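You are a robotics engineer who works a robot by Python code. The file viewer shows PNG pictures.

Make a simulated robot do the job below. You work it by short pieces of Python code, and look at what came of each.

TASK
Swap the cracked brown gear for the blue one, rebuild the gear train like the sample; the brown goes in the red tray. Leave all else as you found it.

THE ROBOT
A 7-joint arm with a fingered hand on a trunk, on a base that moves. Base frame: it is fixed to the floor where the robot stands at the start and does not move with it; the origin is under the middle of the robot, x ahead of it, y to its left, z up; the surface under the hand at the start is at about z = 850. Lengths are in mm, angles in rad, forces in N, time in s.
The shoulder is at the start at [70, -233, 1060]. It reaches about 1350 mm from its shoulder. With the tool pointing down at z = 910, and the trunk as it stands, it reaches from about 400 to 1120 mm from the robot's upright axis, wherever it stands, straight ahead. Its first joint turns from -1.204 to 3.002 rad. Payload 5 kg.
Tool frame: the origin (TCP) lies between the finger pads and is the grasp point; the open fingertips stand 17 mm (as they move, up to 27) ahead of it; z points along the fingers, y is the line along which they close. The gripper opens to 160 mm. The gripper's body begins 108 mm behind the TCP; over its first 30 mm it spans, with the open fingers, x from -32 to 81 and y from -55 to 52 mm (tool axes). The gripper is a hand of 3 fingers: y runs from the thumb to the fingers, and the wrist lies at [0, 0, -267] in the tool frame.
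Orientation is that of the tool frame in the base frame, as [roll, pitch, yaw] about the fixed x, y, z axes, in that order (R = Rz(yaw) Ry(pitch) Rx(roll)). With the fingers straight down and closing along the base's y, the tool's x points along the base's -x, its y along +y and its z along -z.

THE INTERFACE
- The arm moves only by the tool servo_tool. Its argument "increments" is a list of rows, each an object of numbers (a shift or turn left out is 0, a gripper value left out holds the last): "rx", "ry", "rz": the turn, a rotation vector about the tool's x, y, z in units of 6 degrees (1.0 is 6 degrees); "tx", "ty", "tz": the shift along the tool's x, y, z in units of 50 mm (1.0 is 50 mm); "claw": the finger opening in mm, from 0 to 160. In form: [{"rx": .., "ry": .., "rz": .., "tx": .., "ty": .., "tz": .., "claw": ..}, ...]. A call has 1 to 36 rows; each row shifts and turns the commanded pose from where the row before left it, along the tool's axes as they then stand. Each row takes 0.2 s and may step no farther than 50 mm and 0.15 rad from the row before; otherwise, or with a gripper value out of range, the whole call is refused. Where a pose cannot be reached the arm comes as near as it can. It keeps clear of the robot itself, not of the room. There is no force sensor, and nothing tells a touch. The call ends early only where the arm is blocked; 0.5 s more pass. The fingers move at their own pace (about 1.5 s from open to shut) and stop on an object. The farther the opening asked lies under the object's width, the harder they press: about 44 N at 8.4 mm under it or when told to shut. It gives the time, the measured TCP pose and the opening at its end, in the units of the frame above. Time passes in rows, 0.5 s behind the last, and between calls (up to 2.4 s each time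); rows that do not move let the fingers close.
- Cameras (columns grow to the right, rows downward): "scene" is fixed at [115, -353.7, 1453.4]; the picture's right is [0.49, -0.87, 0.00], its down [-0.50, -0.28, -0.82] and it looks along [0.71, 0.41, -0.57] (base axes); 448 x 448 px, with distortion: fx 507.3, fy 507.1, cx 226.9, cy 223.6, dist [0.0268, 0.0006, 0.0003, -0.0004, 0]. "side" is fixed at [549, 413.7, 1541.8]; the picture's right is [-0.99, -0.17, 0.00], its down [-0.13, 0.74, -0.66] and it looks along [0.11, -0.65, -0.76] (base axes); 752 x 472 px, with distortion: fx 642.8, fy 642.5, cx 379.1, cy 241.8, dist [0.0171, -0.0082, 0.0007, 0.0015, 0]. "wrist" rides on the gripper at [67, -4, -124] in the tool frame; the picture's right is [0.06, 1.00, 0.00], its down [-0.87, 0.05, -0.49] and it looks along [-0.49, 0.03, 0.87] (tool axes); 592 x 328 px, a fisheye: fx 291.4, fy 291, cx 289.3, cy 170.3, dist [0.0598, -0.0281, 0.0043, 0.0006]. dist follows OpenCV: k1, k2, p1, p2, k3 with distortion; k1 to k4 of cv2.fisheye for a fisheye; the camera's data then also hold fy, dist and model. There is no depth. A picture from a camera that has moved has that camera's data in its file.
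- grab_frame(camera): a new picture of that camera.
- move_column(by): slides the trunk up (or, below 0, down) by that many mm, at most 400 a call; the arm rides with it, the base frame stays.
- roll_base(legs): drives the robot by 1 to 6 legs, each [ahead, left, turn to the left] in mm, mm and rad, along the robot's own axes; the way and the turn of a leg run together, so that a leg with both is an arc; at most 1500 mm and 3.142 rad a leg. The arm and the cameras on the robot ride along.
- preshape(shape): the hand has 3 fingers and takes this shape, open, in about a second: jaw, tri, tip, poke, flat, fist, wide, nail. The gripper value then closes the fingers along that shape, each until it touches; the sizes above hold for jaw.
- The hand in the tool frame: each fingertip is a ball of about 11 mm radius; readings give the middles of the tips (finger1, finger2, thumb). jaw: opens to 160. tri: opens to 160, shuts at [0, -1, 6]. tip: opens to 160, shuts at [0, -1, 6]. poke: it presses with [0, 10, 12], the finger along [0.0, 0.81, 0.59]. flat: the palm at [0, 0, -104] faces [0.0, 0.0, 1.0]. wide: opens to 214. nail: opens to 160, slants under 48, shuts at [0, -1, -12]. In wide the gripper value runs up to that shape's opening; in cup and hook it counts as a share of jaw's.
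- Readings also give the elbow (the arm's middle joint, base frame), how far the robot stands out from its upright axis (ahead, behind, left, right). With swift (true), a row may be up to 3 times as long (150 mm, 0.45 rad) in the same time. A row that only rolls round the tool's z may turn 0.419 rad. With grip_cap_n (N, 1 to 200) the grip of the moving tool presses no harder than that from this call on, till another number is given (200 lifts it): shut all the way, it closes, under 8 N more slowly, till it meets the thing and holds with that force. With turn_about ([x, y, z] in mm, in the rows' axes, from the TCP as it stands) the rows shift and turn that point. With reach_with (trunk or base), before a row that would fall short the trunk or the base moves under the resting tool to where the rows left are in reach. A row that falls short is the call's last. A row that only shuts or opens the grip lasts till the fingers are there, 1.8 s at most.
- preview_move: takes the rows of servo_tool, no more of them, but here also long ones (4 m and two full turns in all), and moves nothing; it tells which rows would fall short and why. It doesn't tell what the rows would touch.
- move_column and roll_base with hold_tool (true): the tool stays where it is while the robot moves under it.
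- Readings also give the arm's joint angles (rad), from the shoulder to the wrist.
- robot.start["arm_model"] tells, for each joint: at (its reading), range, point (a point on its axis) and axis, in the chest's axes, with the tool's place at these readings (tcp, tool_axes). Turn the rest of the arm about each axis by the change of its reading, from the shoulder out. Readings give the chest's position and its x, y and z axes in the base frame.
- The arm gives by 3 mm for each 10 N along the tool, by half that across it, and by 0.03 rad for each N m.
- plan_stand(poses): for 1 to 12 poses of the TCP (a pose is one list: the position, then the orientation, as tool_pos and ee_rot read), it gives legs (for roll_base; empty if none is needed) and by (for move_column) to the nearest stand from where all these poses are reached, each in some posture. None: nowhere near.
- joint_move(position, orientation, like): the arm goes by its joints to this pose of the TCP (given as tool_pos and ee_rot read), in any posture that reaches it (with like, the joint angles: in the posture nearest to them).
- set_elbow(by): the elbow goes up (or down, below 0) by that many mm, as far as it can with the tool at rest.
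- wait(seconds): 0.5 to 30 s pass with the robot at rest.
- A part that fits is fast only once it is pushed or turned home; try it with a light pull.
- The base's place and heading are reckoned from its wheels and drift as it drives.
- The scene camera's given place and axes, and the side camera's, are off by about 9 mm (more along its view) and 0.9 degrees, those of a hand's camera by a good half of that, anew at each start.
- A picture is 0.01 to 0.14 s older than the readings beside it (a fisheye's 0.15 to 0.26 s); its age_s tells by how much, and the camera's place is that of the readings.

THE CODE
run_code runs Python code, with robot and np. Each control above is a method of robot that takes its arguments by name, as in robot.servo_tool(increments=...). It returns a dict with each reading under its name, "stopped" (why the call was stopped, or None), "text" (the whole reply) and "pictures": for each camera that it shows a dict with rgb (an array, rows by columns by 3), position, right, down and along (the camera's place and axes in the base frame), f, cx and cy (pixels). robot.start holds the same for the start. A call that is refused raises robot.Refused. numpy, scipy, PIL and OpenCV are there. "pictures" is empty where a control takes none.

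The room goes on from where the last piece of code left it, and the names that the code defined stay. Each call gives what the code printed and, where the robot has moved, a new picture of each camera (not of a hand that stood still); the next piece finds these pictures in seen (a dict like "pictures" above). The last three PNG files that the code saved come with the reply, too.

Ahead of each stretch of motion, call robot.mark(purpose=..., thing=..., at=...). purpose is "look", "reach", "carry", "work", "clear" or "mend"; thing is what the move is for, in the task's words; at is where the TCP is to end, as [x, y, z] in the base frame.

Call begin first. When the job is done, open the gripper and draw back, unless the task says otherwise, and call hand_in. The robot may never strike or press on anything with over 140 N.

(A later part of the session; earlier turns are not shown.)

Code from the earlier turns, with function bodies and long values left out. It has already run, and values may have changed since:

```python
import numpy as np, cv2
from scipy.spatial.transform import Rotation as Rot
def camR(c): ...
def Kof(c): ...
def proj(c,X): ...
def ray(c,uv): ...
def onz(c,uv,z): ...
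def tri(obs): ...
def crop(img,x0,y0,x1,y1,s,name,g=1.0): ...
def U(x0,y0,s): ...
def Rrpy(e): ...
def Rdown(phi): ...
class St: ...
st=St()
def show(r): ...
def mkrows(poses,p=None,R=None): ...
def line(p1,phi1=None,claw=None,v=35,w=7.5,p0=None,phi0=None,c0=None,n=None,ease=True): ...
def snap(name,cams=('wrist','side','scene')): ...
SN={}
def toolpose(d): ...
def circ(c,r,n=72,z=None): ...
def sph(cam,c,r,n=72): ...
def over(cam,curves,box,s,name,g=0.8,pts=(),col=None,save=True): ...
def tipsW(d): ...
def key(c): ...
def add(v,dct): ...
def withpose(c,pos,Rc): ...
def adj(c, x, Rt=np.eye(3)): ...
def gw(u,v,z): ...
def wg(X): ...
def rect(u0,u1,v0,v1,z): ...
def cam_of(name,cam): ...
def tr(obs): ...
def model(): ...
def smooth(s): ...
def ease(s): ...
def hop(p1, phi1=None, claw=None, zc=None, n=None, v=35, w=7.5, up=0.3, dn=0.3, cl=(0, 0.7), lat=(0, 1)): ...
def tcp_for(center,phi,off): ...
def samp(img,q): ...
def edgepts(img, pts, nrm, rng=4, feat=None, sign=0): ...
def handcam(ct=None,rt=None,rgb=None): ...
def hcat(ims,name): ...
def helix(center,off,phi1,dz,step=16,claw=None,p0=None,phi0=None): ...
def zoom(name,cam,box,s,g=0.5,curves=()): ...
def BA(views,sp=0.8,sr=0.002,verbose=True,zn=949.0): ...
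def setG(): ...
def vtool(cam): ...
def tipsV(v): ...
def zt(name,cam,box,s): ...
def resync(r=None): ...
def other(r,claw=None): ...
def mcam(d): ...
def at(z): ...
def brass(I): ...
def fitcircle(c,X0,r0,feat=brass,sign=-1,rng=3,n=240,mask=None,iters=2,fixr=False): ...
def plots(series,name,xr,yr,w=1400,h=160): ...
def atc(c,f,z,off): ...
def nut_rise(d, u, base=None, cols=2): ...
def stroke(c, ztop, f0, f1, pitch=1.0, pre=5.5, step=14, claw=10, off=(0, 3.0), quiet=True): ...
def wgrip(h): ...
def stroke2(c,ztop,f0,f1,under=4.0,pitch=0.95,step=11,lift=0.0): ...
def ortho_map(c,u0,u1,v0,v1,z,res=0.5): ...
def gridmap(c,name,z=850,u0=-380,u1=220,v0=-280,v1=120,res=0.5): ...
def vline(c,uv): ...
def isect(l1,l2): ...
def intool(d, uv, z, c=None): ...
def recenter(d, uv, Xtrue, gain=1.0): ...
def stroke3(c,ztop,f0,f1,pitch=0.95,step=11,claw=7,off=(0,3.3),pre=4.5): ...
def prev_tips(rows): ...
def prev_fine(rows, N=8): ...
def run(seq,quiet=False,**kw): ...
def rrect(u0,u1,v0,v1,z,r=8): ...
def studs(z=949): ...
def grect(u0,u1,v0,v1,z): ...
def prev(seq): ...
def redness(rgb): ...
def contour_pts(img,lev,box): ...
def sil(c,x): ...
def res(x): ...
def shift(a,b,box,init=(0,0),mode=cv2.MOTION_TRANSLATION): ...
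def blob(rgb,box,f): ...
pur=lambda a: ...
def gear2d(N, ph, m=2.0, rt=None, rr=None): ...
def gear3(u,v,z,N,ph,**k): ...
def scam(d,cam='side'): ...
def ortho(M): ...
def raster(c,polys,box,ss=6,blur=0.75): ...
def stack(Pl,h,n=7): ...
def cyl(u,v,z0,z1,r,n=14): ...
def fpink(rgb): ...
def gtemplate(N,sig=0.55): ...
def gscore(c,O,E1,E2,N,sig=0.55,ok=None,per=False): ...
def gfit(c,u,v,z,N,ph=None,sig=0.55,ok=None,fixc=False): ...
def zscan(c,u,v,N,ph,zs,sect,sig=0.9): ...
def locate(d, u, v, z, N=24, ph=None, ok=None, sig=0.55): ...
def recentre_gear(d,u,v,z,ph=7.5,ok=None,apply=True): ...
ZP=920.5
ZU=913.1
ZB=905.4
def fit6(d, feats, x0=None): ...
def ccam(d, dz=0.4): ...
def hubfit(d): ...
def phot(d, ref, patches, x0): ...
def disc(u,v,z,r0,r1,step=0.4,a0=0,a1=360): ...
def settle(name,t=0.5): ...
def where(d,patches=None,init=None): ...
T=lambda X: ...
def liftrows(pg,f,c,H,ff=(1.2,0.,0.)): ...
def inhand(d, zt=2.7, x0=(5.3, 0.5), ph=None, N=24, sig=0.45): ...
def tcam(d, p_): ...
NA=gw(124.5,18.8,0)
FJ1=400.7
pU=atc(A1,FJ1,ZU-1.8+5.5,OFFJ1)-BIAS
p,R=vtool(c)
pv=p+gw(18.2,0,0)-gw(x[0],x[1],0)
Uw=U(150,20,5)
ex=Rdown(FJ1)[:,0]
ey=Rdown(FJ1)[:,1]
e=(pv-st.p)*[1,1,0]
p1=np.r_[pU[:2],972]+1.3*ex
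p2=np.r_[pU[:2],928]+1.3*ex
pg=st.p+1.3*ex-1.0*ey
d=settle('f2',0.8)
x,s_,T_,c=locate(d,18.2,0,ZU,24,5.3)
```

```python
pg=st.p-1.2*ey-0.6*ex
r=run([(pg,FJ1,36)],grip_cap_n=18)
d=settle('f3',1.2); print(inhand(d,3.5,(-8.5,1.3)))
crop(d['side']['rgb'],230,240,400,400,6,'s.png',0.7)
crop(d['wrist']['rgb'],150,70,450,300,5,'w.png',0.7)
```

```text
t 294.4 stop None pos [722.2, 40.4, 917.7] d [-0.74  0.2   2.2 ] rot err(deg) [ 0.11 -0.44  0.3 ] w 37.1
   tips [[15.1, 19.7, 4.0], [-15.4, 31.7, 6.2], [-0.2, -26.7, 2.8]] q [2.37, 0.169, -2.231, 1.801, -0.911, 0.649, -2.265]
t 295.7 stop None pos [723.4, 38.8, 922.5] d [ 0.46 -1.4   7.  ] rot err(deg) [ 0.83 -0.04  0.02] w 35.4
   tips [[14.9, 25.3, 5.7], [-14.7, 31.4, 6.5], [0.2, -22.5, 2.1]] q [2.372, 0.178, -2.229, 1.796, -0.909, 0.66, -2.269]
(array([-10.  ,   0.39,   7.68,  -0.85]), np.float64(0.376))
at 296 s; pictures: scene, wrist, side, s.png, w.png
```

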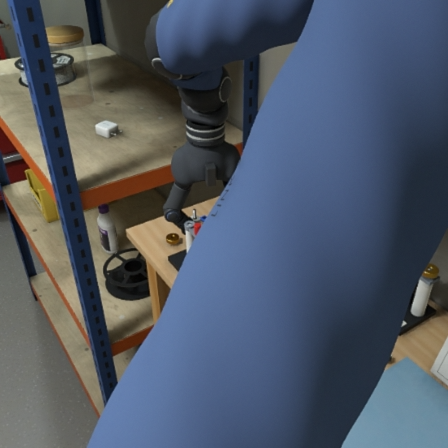

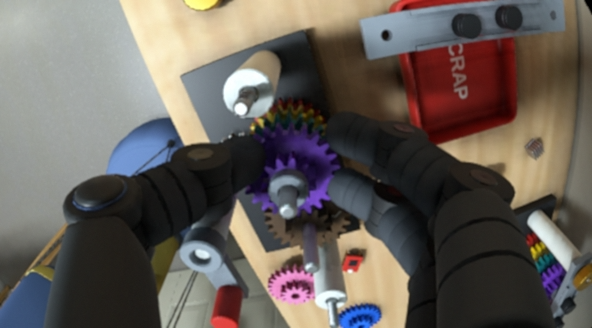

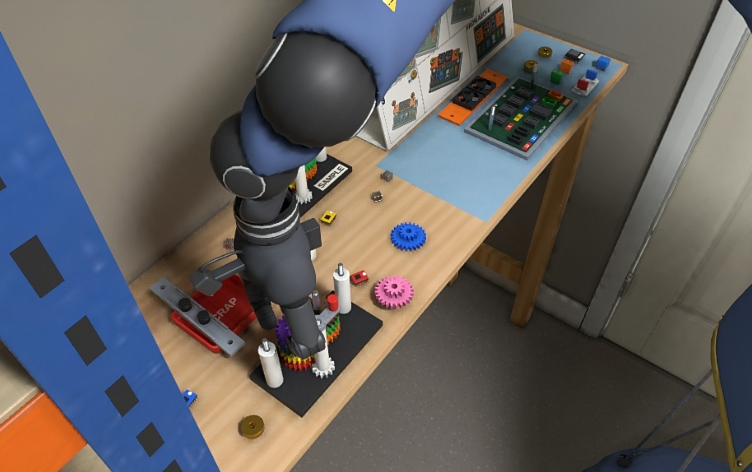

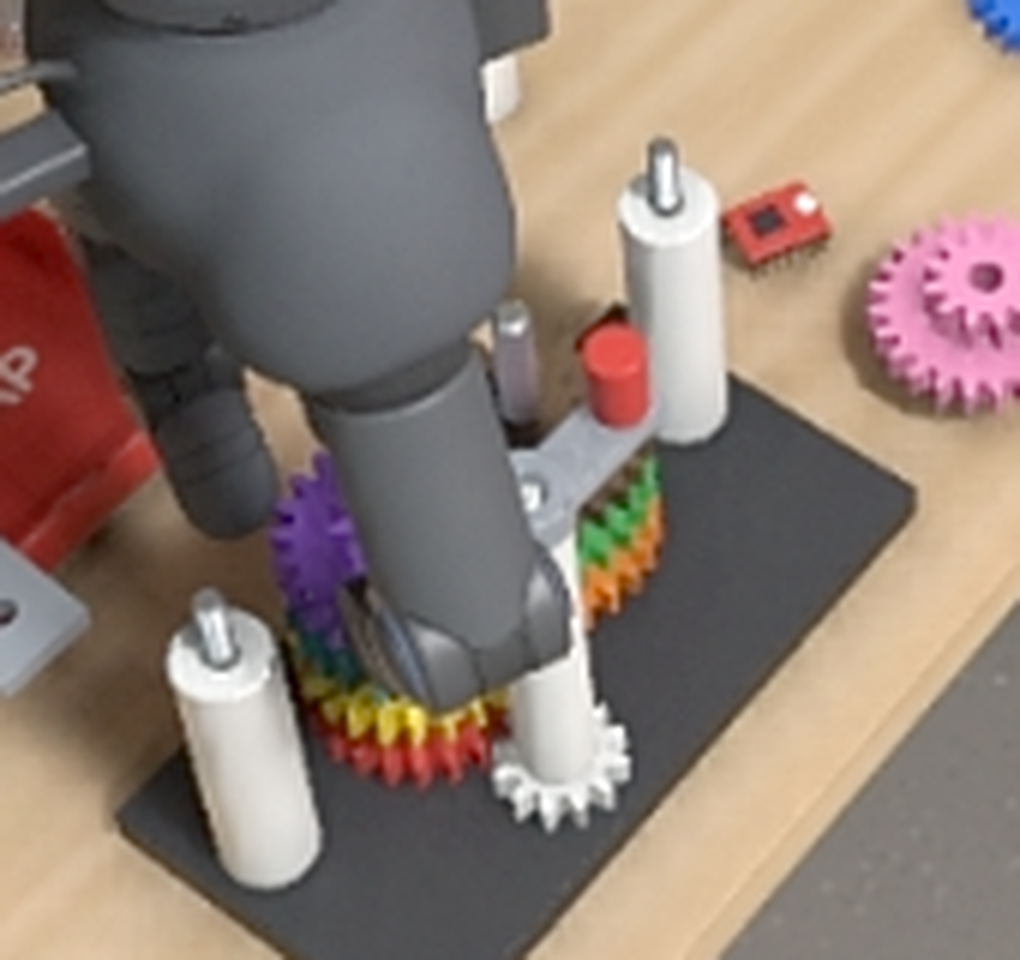

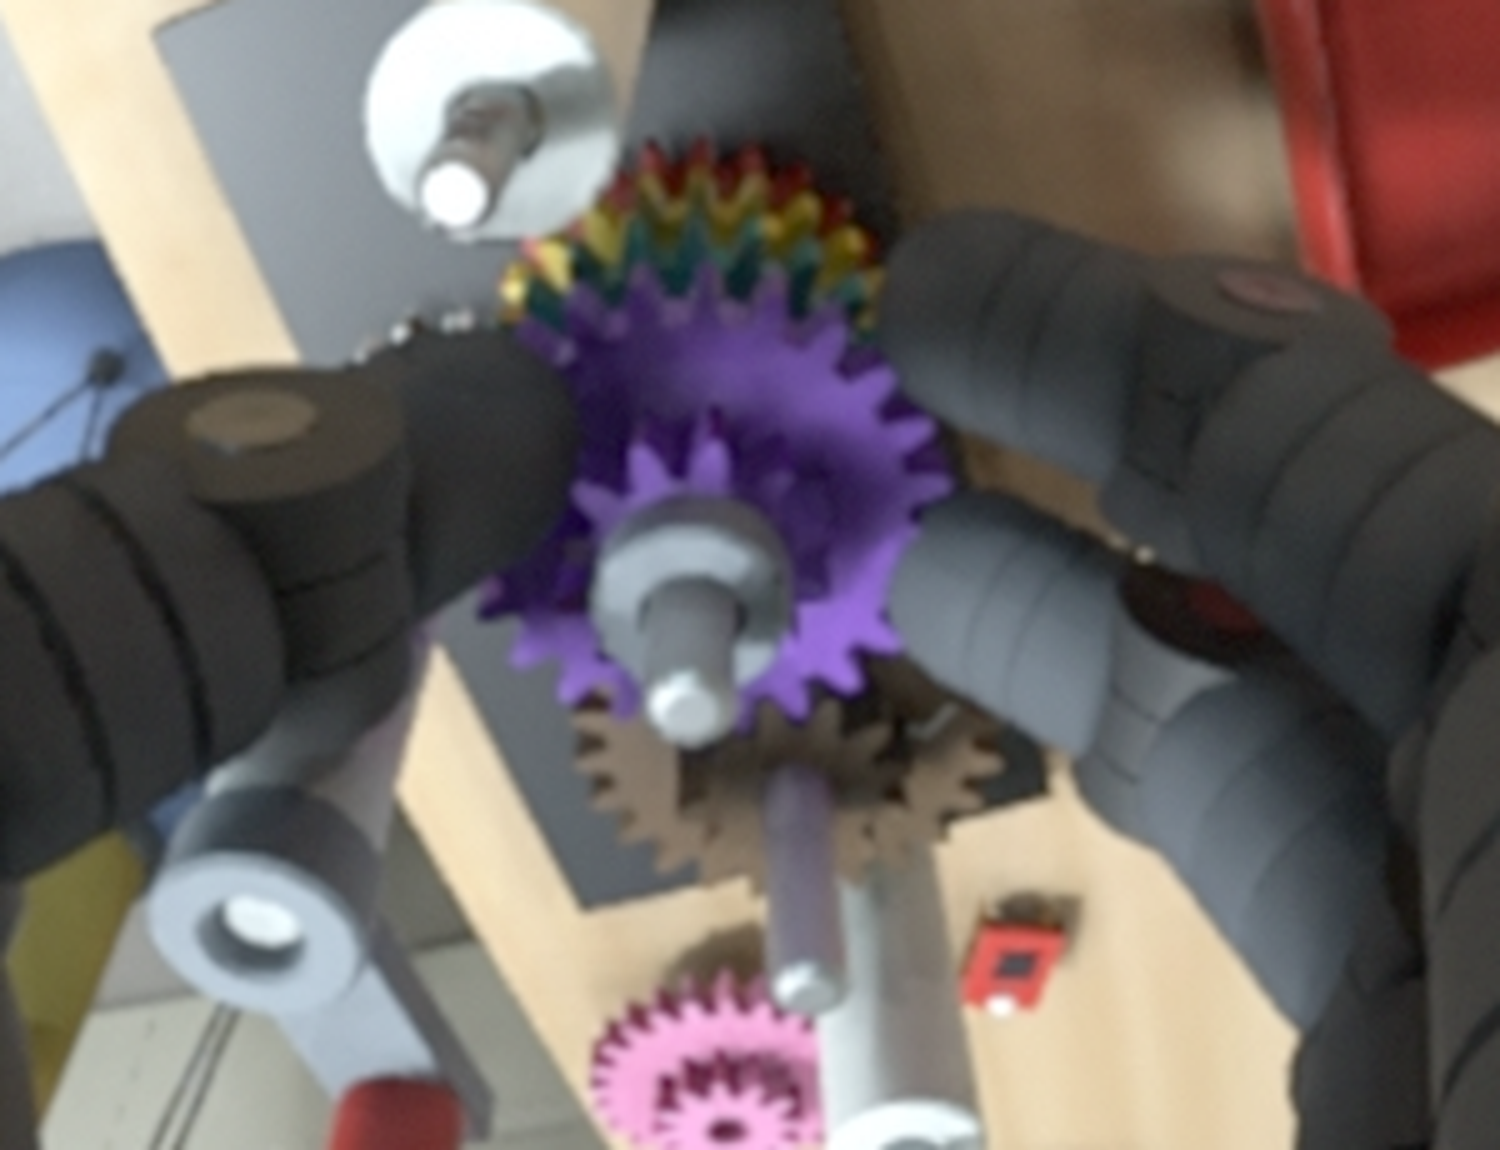

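```python
st.tilt=0.0
def Rt_(f,a): return Rdown(f)@Rot.from_rotvec([np.radians(a),0,0]).as_matrix()
def run(seq,quiet=False,**kw):
    out=None
    for i in range(0,len(seq),36):
        ch=seq[i:i+36]; poses=[]; p=st.p.copy(); f=st.phi; a=st.tilt
        for row in ch:
            p1,f1,c_=row[:3]
            if len(row)>3: a=np.degrees(np.round(np.radians(row[3]),3))
            p=p+np.round((np.array(p1,float)-p)*10)/10; f=f+np.degrees(np.round(np.radians(f1-f),3))
            poses.append((p.copy(),Rt_(f,a),None if c_ is None else round(float(c_),1)))
        out=robot.servo_tool(increments=mkrows(poses),**kw)
        st.p,st.R,st.phi,st.tilt=poses[-1][0].copy(),poses[-1][1],f,a
        for row in ch:
            if row[2] is not None: st.claw=row[2]
        st.last=out
        if not quiet or out['stopped']: show(out)
        if out['stopped'] or 'fell short' in out['text'] or 'falls short' in out['text']: print(out['text']); break
    return out
def tilted(seq,a1,a0=None):
    a0=st.tilt if a0 is None else a0; n=len(seq)
    return [tuple(r_[:3])+(a0+(a1-a0)*(i+1)/n,) for i,r_ in enumerate(seq)]
def place(X,f,a,off): return np.array(X,float)-Rt_(f,a)@np.array(off,float)
TILT=-2.5; FJ1=403.2
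pU=place(gw(18.2,0,ZU),FJ1,TILT,(-7.5,0.5,2.3))
print(pU,st.p)
robot.mark(purpose='mend',thing='purple gear (thumb rode over the rim; grip it anew)',at=list(map(float,pU)))
BU=np.array([-0.8,0.2,1.3])
pg=st.p.copy()
r=run([(pg+[0,0,5],FJ1-2.5,57)],grip_cap_n=200)
r=run(tilted([(pg+[0,0,5.2],FJ1-2.5,57)]+line(pU-BU,FJ1,57,p0=pg+[0,0,5.2],n=3),TILT))
d=settle('f4'); x,s_,T_,c=locate(d,18.2,0,ZU,24); print(x,s_,T_,inhand(d,2.3,(-7.5,0.5)))
crop(d['side']['rgb'],230,240,400,400,6,'s.png',0.7)
crop(d['wrist']['rgb'],150,70,450,300,5,'w.png',0.7)
```

```text
[722.13  38.99 915.38] [722.94  40.2  915.5 ]
t 296.3 stop None pos [721.0, 39.6, 920.5] d [-1.94 -0.6  -0.  ] rot err(deg) [ 0.26 -0.08  0.02] w 48.5
   tips [[15.0, 34.8, 7.2], [-14.5, 37.3, 7.5], [-0.1, -35.3, 5.4]] q [2.384, 0.168, -2.241, 1.801, -0.897, 0.663, -2.26]
t 297.5 stop None pos [723.0, 37.3, 914.8] d [ 0.06 -1.5   0.7 ] rot err(deg) [-0.19 -0.02  0.31] w 57.0
   tips [[14.9, 39.1, 6.2], [-15.5, 39.2, 5.5], [0.0, -40.0, 4.8]] q [2.395, 0.141, -2.255, 1.815, -0.904, 0.635, -2.295]
t 298.1 stop None pos [723.0, 37.3, 914.9] d [ 0.06 -1.5   0.8 ] rot err(deg) [-0.19 -0.02  0.19] w 57.0
   tips [[14.9, 39.1, 6.2], [-15.5, 39.2, 5.5], [0.0, -40.0, 4.8]] q [2.395, 0.141, -2.255, 1.815, -0.904, 0.635, -2.295]
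[18.45  1.23 11.46] 0.408 [-7.46 -0.27  2.38] (array([-4.67, -0.59, -1.02, -1.41]), np.float64(0.428))
at 298 s; pictures: scene, wrist, side, s.png, w.png
```

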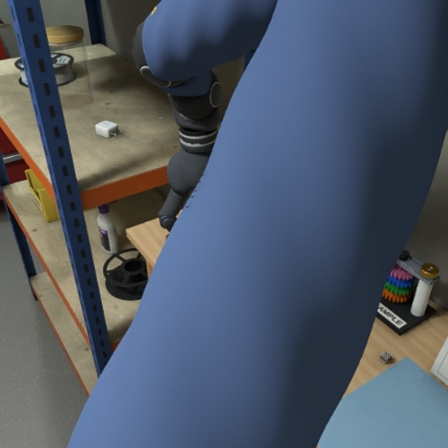

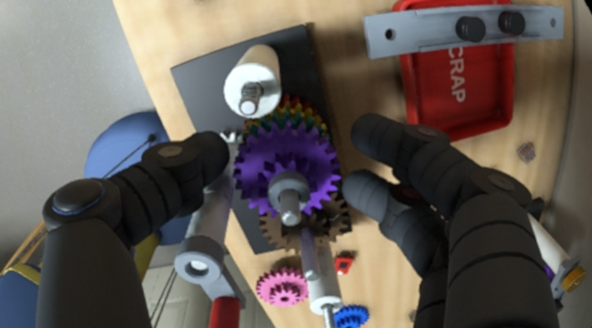

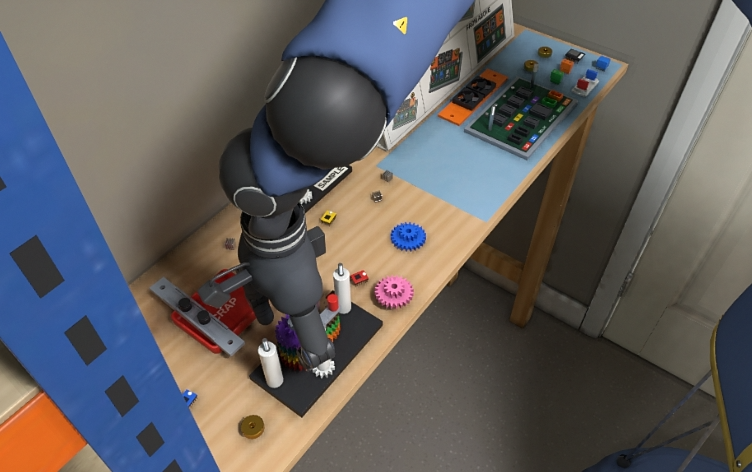

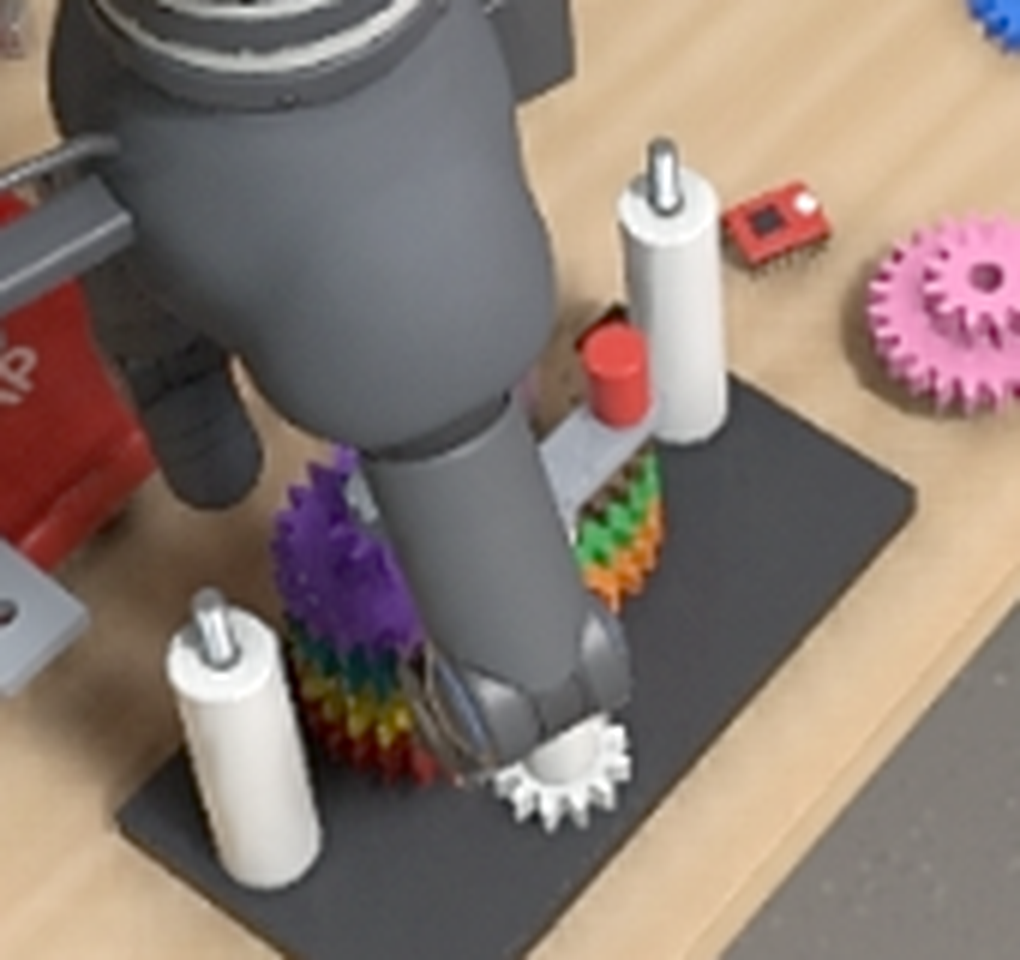

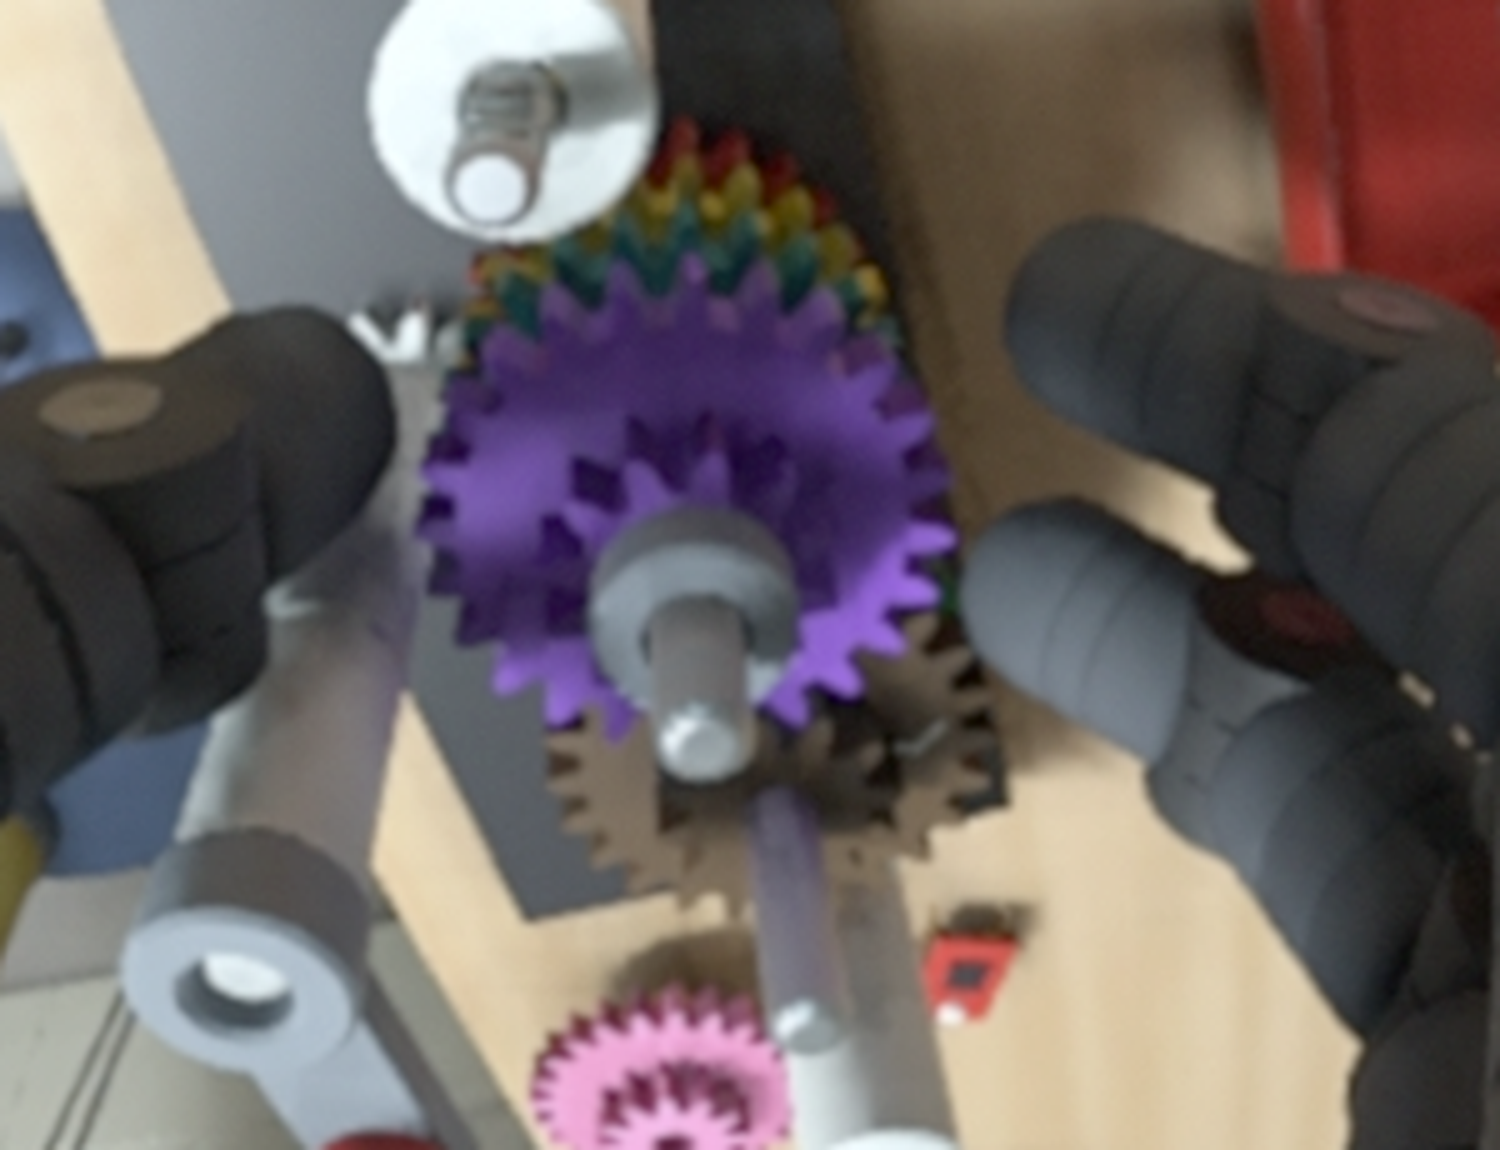

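```python
ex=Rdown(FJ1)[:,0]; ey=Rdown(FJ1)[:,1]
pg=st.p-0.9*ey
r=run([(pg,FJ1,54),(pg,FJ1,42)],grip_cap_n=12)
d=settle('f5',1.2); x,s_,T_,c=locate(d,18.2,0,ZU,24); print(x,s_,T_)
crop(d['side']['rgb'],230,240,400,400,6,'s.png',0.7)
crop(d['wrist']['rgb'],150,70,450,300,5,'w.png',0.7)
```

```text
t 299.8 stop None pos [721.1, 38.8, 918.1] d [-1.24 -0.7   4.  ] rot err(deg) [-0.11 -0.1   0.19] w 40.4
   tips [[15.4, 24.0, 4.9], [-14.8, 32.5, 6.4], [-0.5, -29.5, 3.2]] q [2.396, 0.14, -2.253, 1.812, -0.904, 0.639, -2.293]
t 301.1 stop None pos [721.2, 37.4, 915.5] d [-1.14 -2.1   1.4 ] rot err(deg) [-0.19 -0.02  0.19] w 43.3
   tips [[15.7, 30.1, 5.7], [-14.8, 32.5, 6.4], [0.3, -32.9, 5.6]] q [2.395, 0.141, -2.255, 1.815, -0.904, 0.637, -2.295]
[19.65  0.75 11.95] 0.453 [-7.31  0.73  4.09]
at 301 s; pictures: scene, wrist, side, s.png, w.png
```

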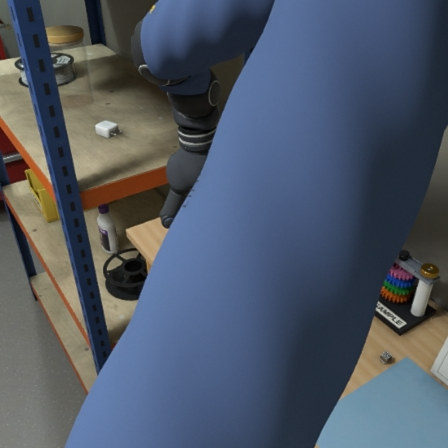

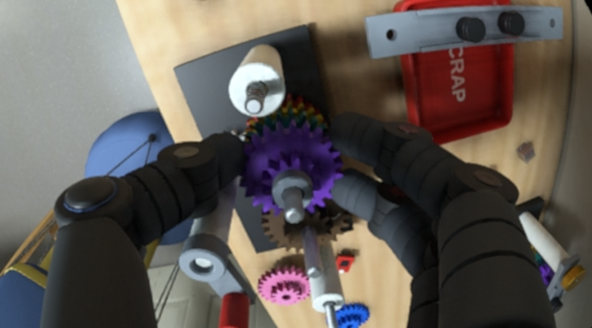

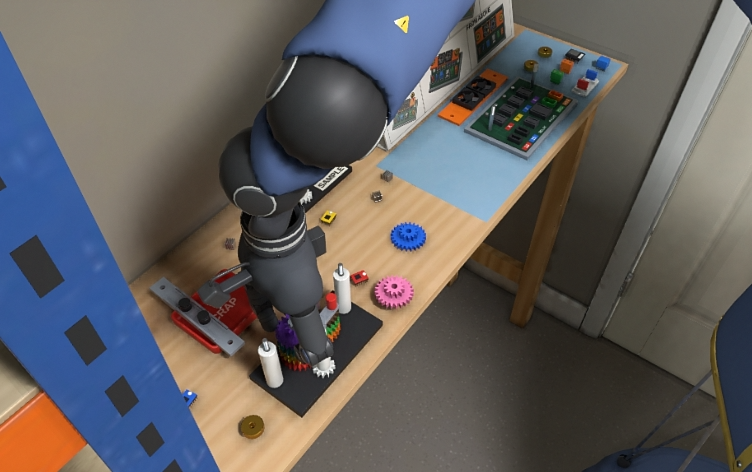

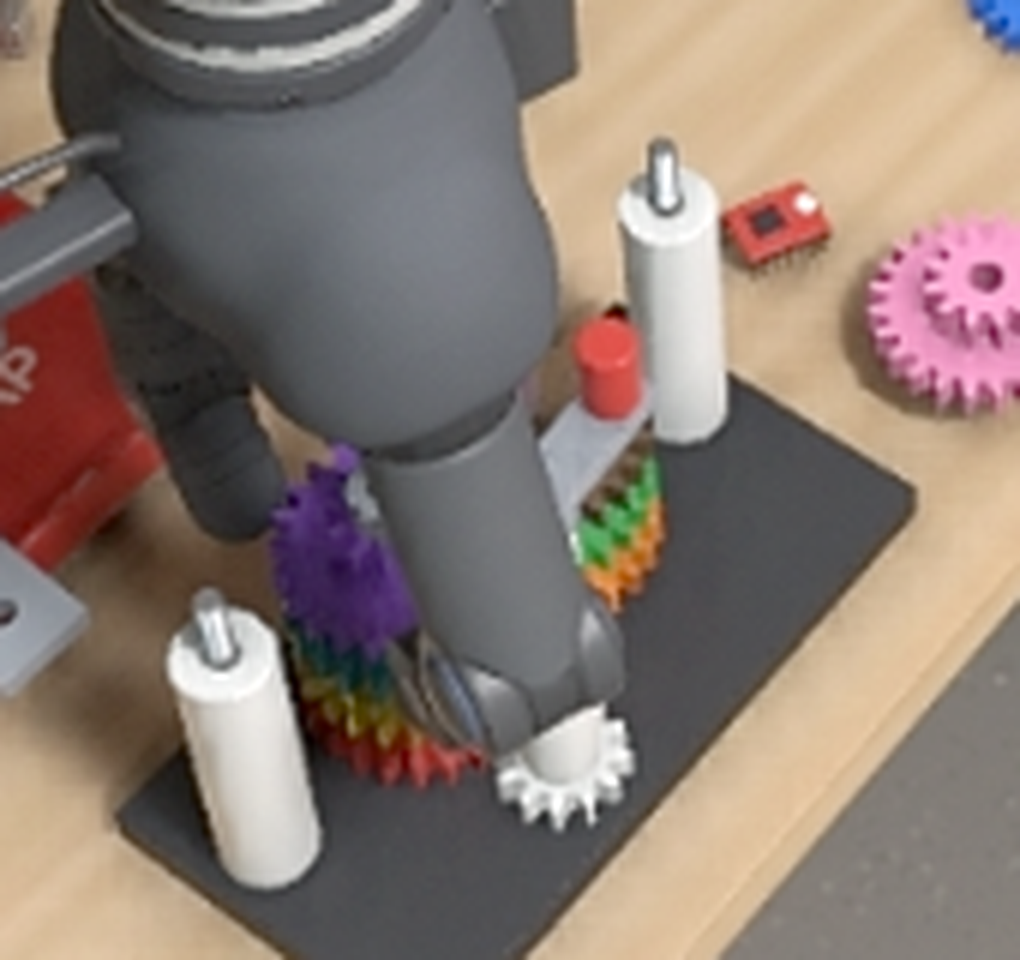

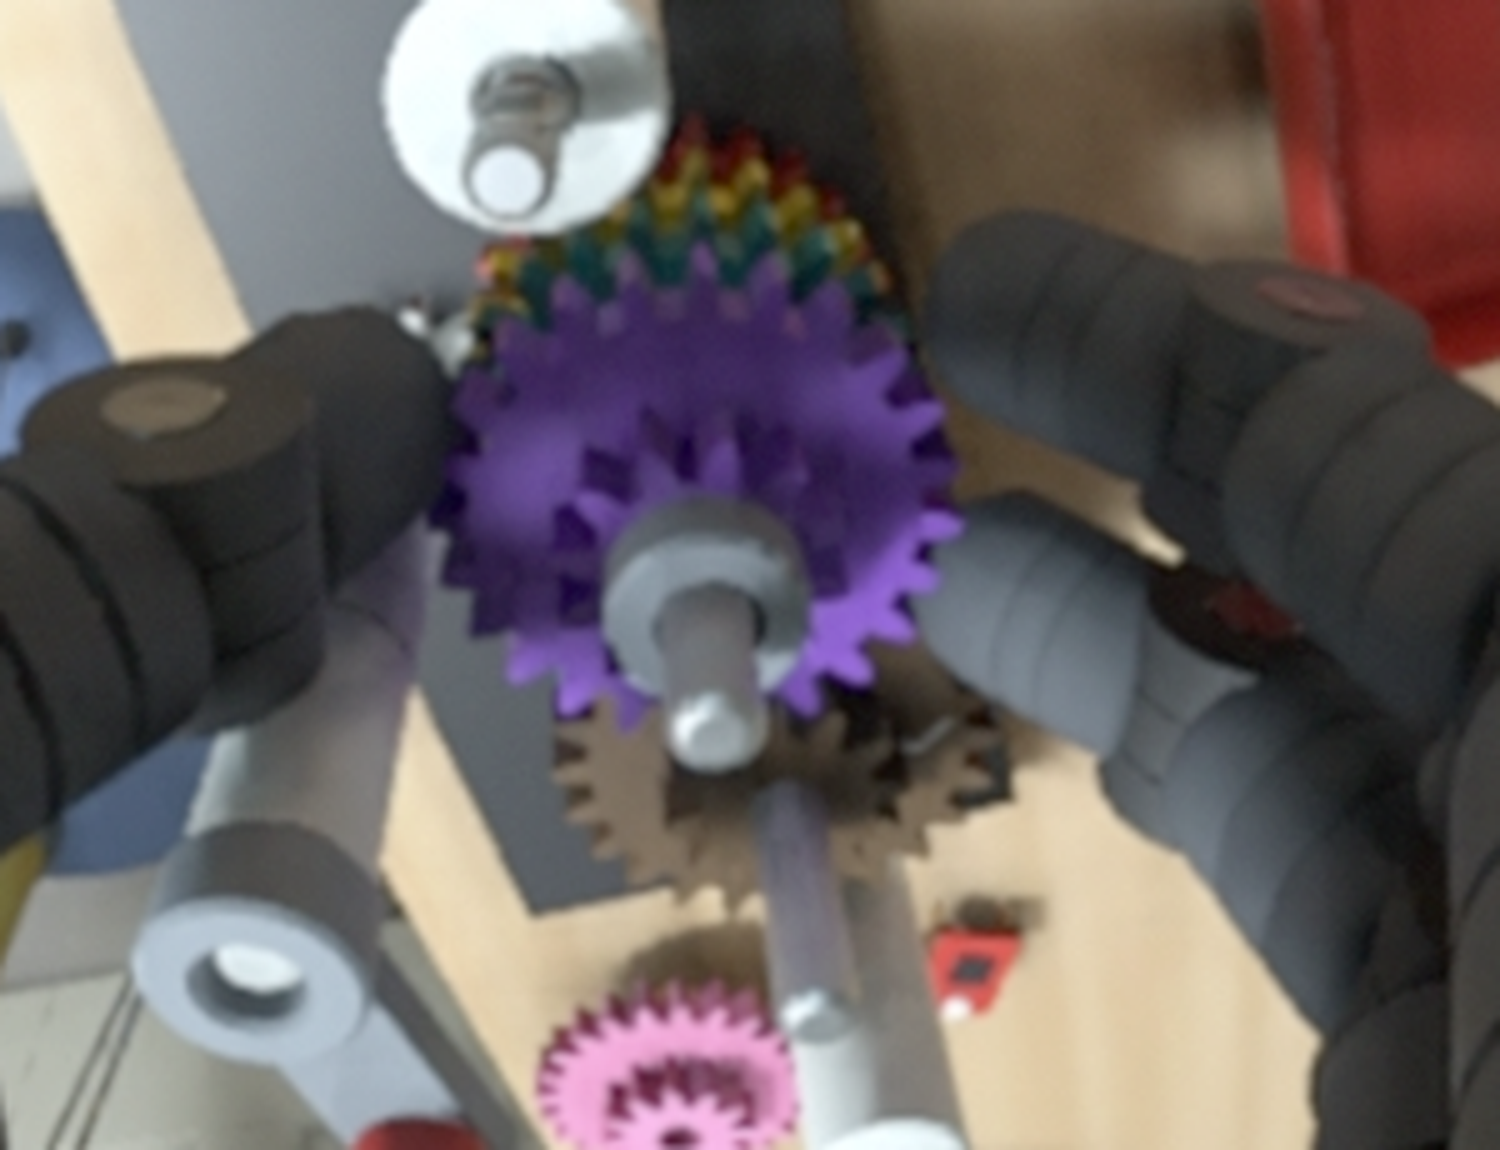

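```python
robot.mark(purpose='carry',thing='purple gear with its spacer (set aside on the other nut)',at=[float(NA[0]),float(NA[1]),872.])
pg=st.p.copy()
r=run([(pg+[0.5,0.3,2],FJ1,42),(pg+[0.8,0.5,5],FJ1,42),(pg+[0.8,0.5,8],FJ1,42),(pg+[0.8,0.5,11],FJ1,42)])
d=settle('f6',0.8); x,s_,T_,c=locate(d,18.2,0,ZU+11,24); print(x,s_,T_)
crop(d['side']['rgb'],230,240,400,400,6,'s.png',0.7)
crop(d['wrist']['rgb'],150,70,450,300,5,'w.png',0.7)
```

```text
t 302.9 stop None pos [722.3, 38.9, 926.9] d [-0.84 -1.1   1.8 ] rot err(deg) [-0.14  0.02  0.13] w 39.6
   tips [[15.5, 28.0, 5.9], [-15.1, 29.3, 5.8], [0.2, -28.8, 3.7]] q [2.405, 0.14, -2.251, 1.803, -0.913, 0.656, -2.302]
t 303.8 stop None pos [721.9, 38.1, 925.4] d [-1.24 -1.9   0.3 ] rot err(deg) [-0.19 -0.1   0.25] w 39.3
   tips [[15.1, 28.9, 6.0], [-15.1, 30.9, 5.6], [-0.8, -32.2, 4.3]] q [2.405, 0.14, -2.251, 1.806, -0.911, 0.653, -2.3]
[16.96 -2.02  1.84] 0.225 [-9.19  4.81  2.03]
at 304 s; pictures: scene, wrist, side, s.png, w.png
```

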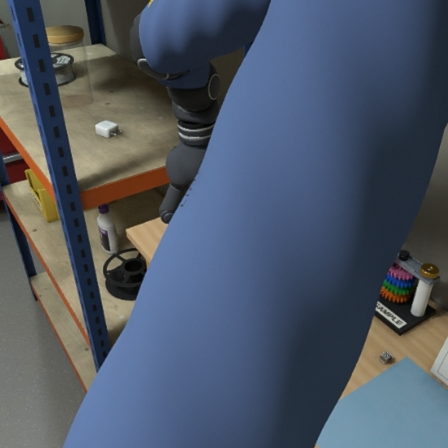

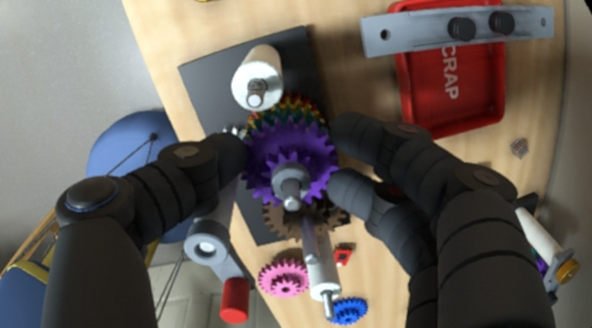

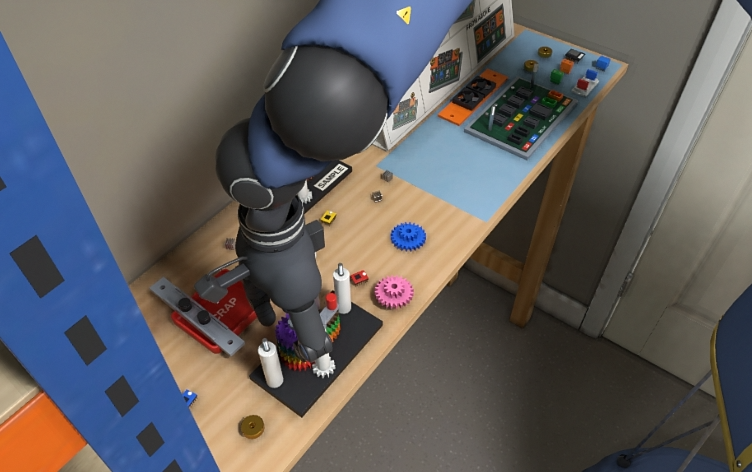

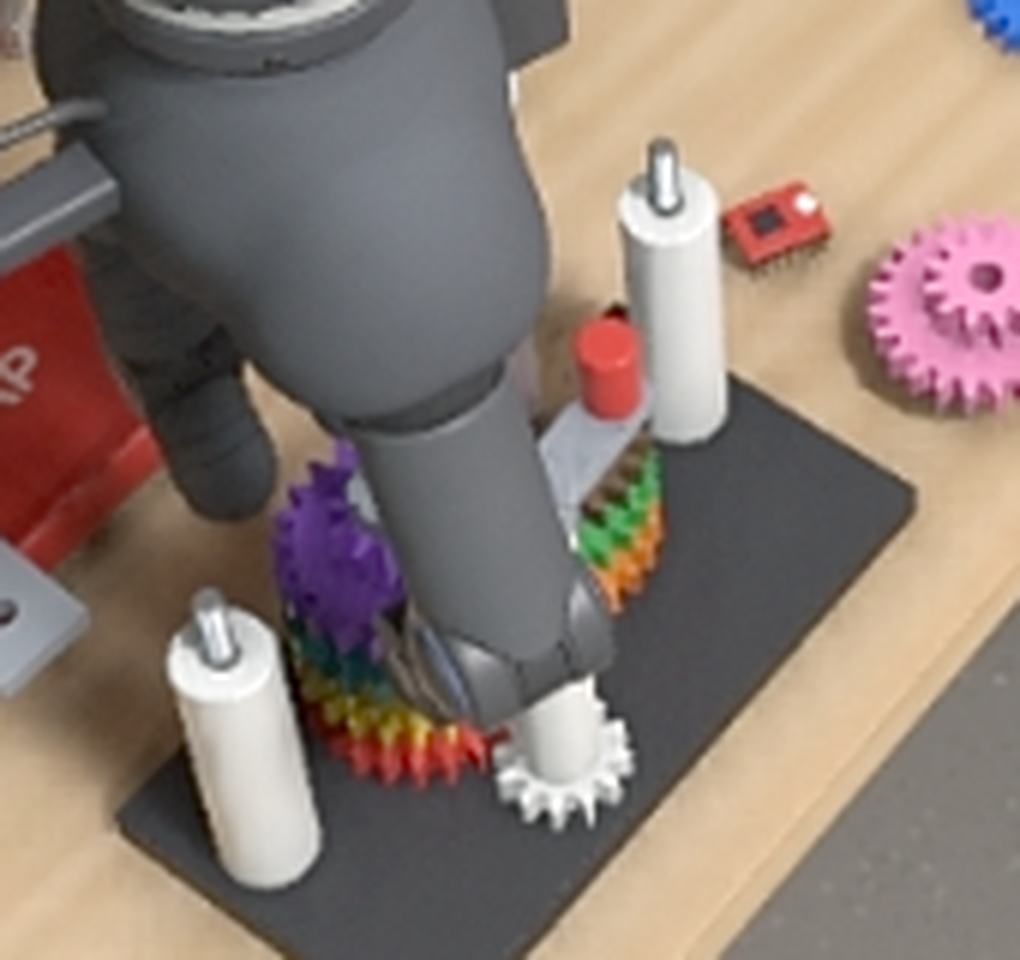

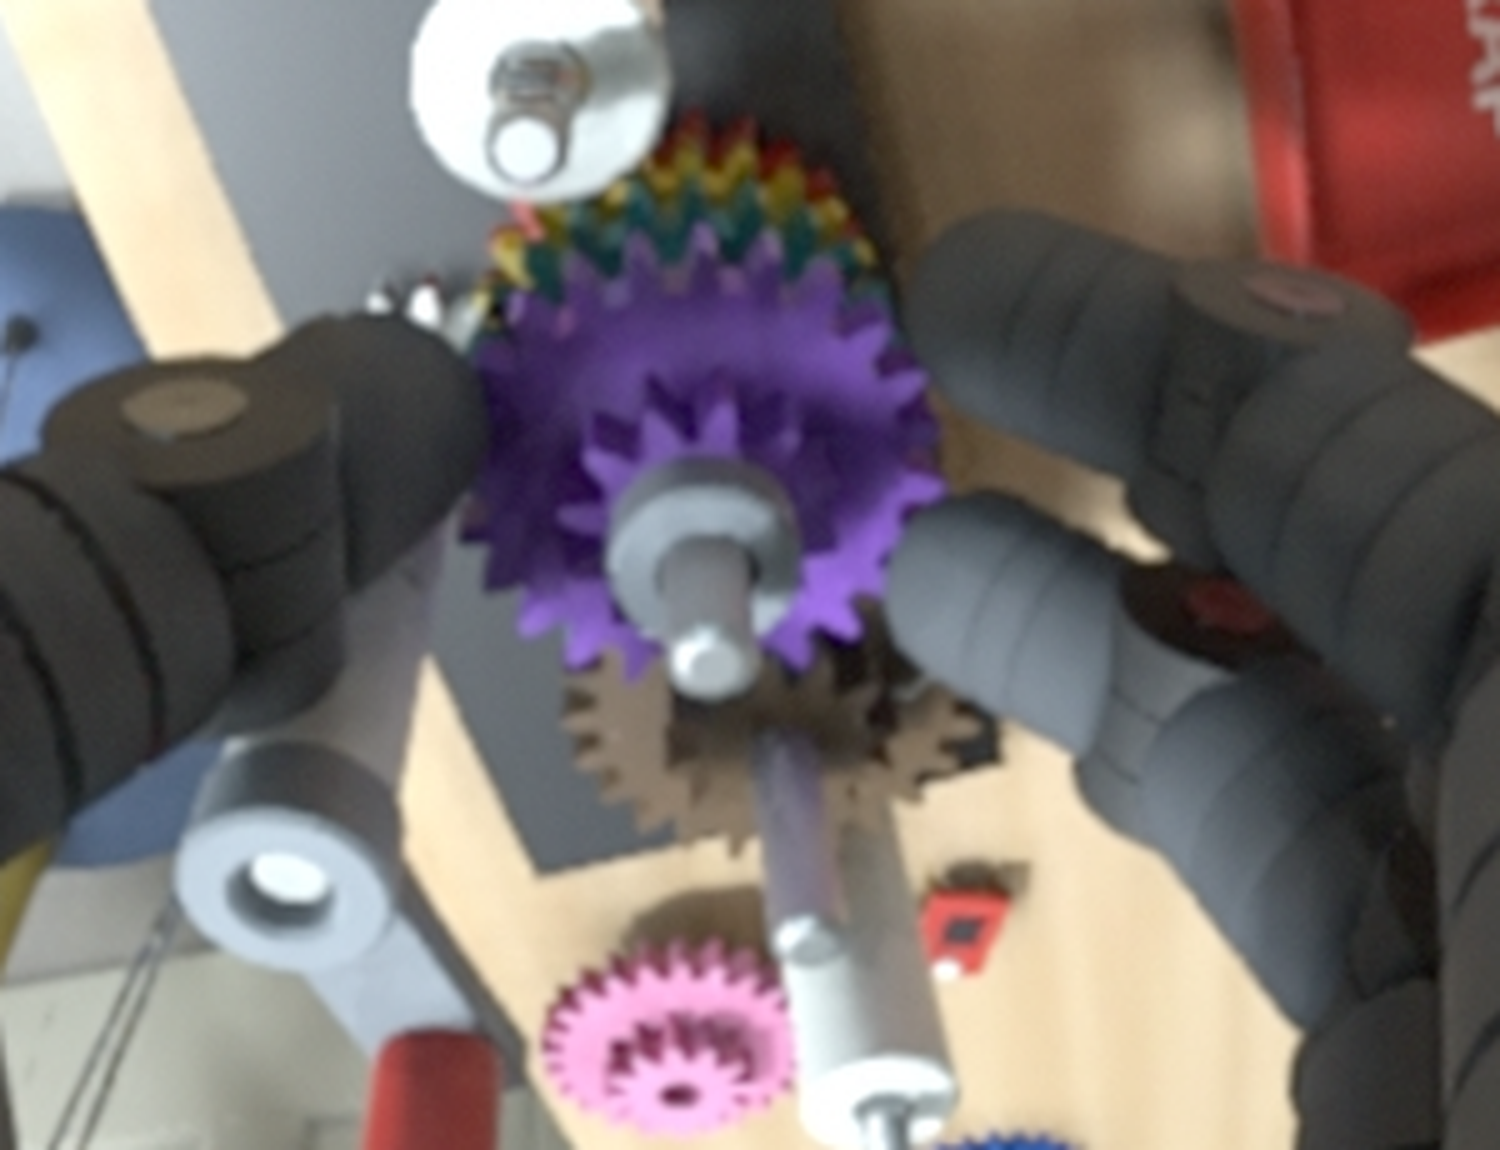

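```python
def tipsW_(d):
    p=np.array(d['r']['tool_pos']); R=Rrpy(d['r']['ee_rot']); return p+np.array(d['r']['fingertips'])@R.T
ims=[]
for n,u_,z_ in (('e2',-18.2,ZP),('f5',18.2,ZU),('f3',18.2,ZU)):
    d=SN[n]; sc=scam(d); tw=tipsW_(d); print(n,wg(tw))
    ims.append(over(sc,[sph(sc,tw[0],11),sph(sc,tw[1],11),sph(sc,tw[2],11),circ(gw(u_,0,z_),26.3),circ(gw(u_,0,z_-7),26.3)],(250,275,350,375),6,'x.png',0.5,save=False))
hcat(ims,'s.png')
ims=[]
for n,u_,z_ in (('e2',-18.2,ZP),('f5',18.2,ZU)):
    d=SN[n]; hc=handcam(rgb=d['wrist']['rgb']); tp=np.array(d['r']['fingertips'])
    ims.append(over(hc,[sph(hc,tp[0],11),sph(hc,tp[1],11),sph(hc,tp[2],11)],(190,95,390,240),5,'x.png',0.4,save=False))
hcat(ims,'w.png')
```

```text
e2 [[ -2.82 -30.46 916.09]
 [-33.81 -31.4  916.87]
 [-31.78  31.95 917.71]]
f5 [[ 28.08 -35.74 911.18]
 [ -1.43 -27.68 910.65]
 [ 34.95  28.69 908.37]]
f3 [[ 30.03 -32.26 916.68]
 [  0.36 -26.58 915.52]
 [ 34.67  17.51 920.64]]
at 304 s; pictures: s.png, w.png
```

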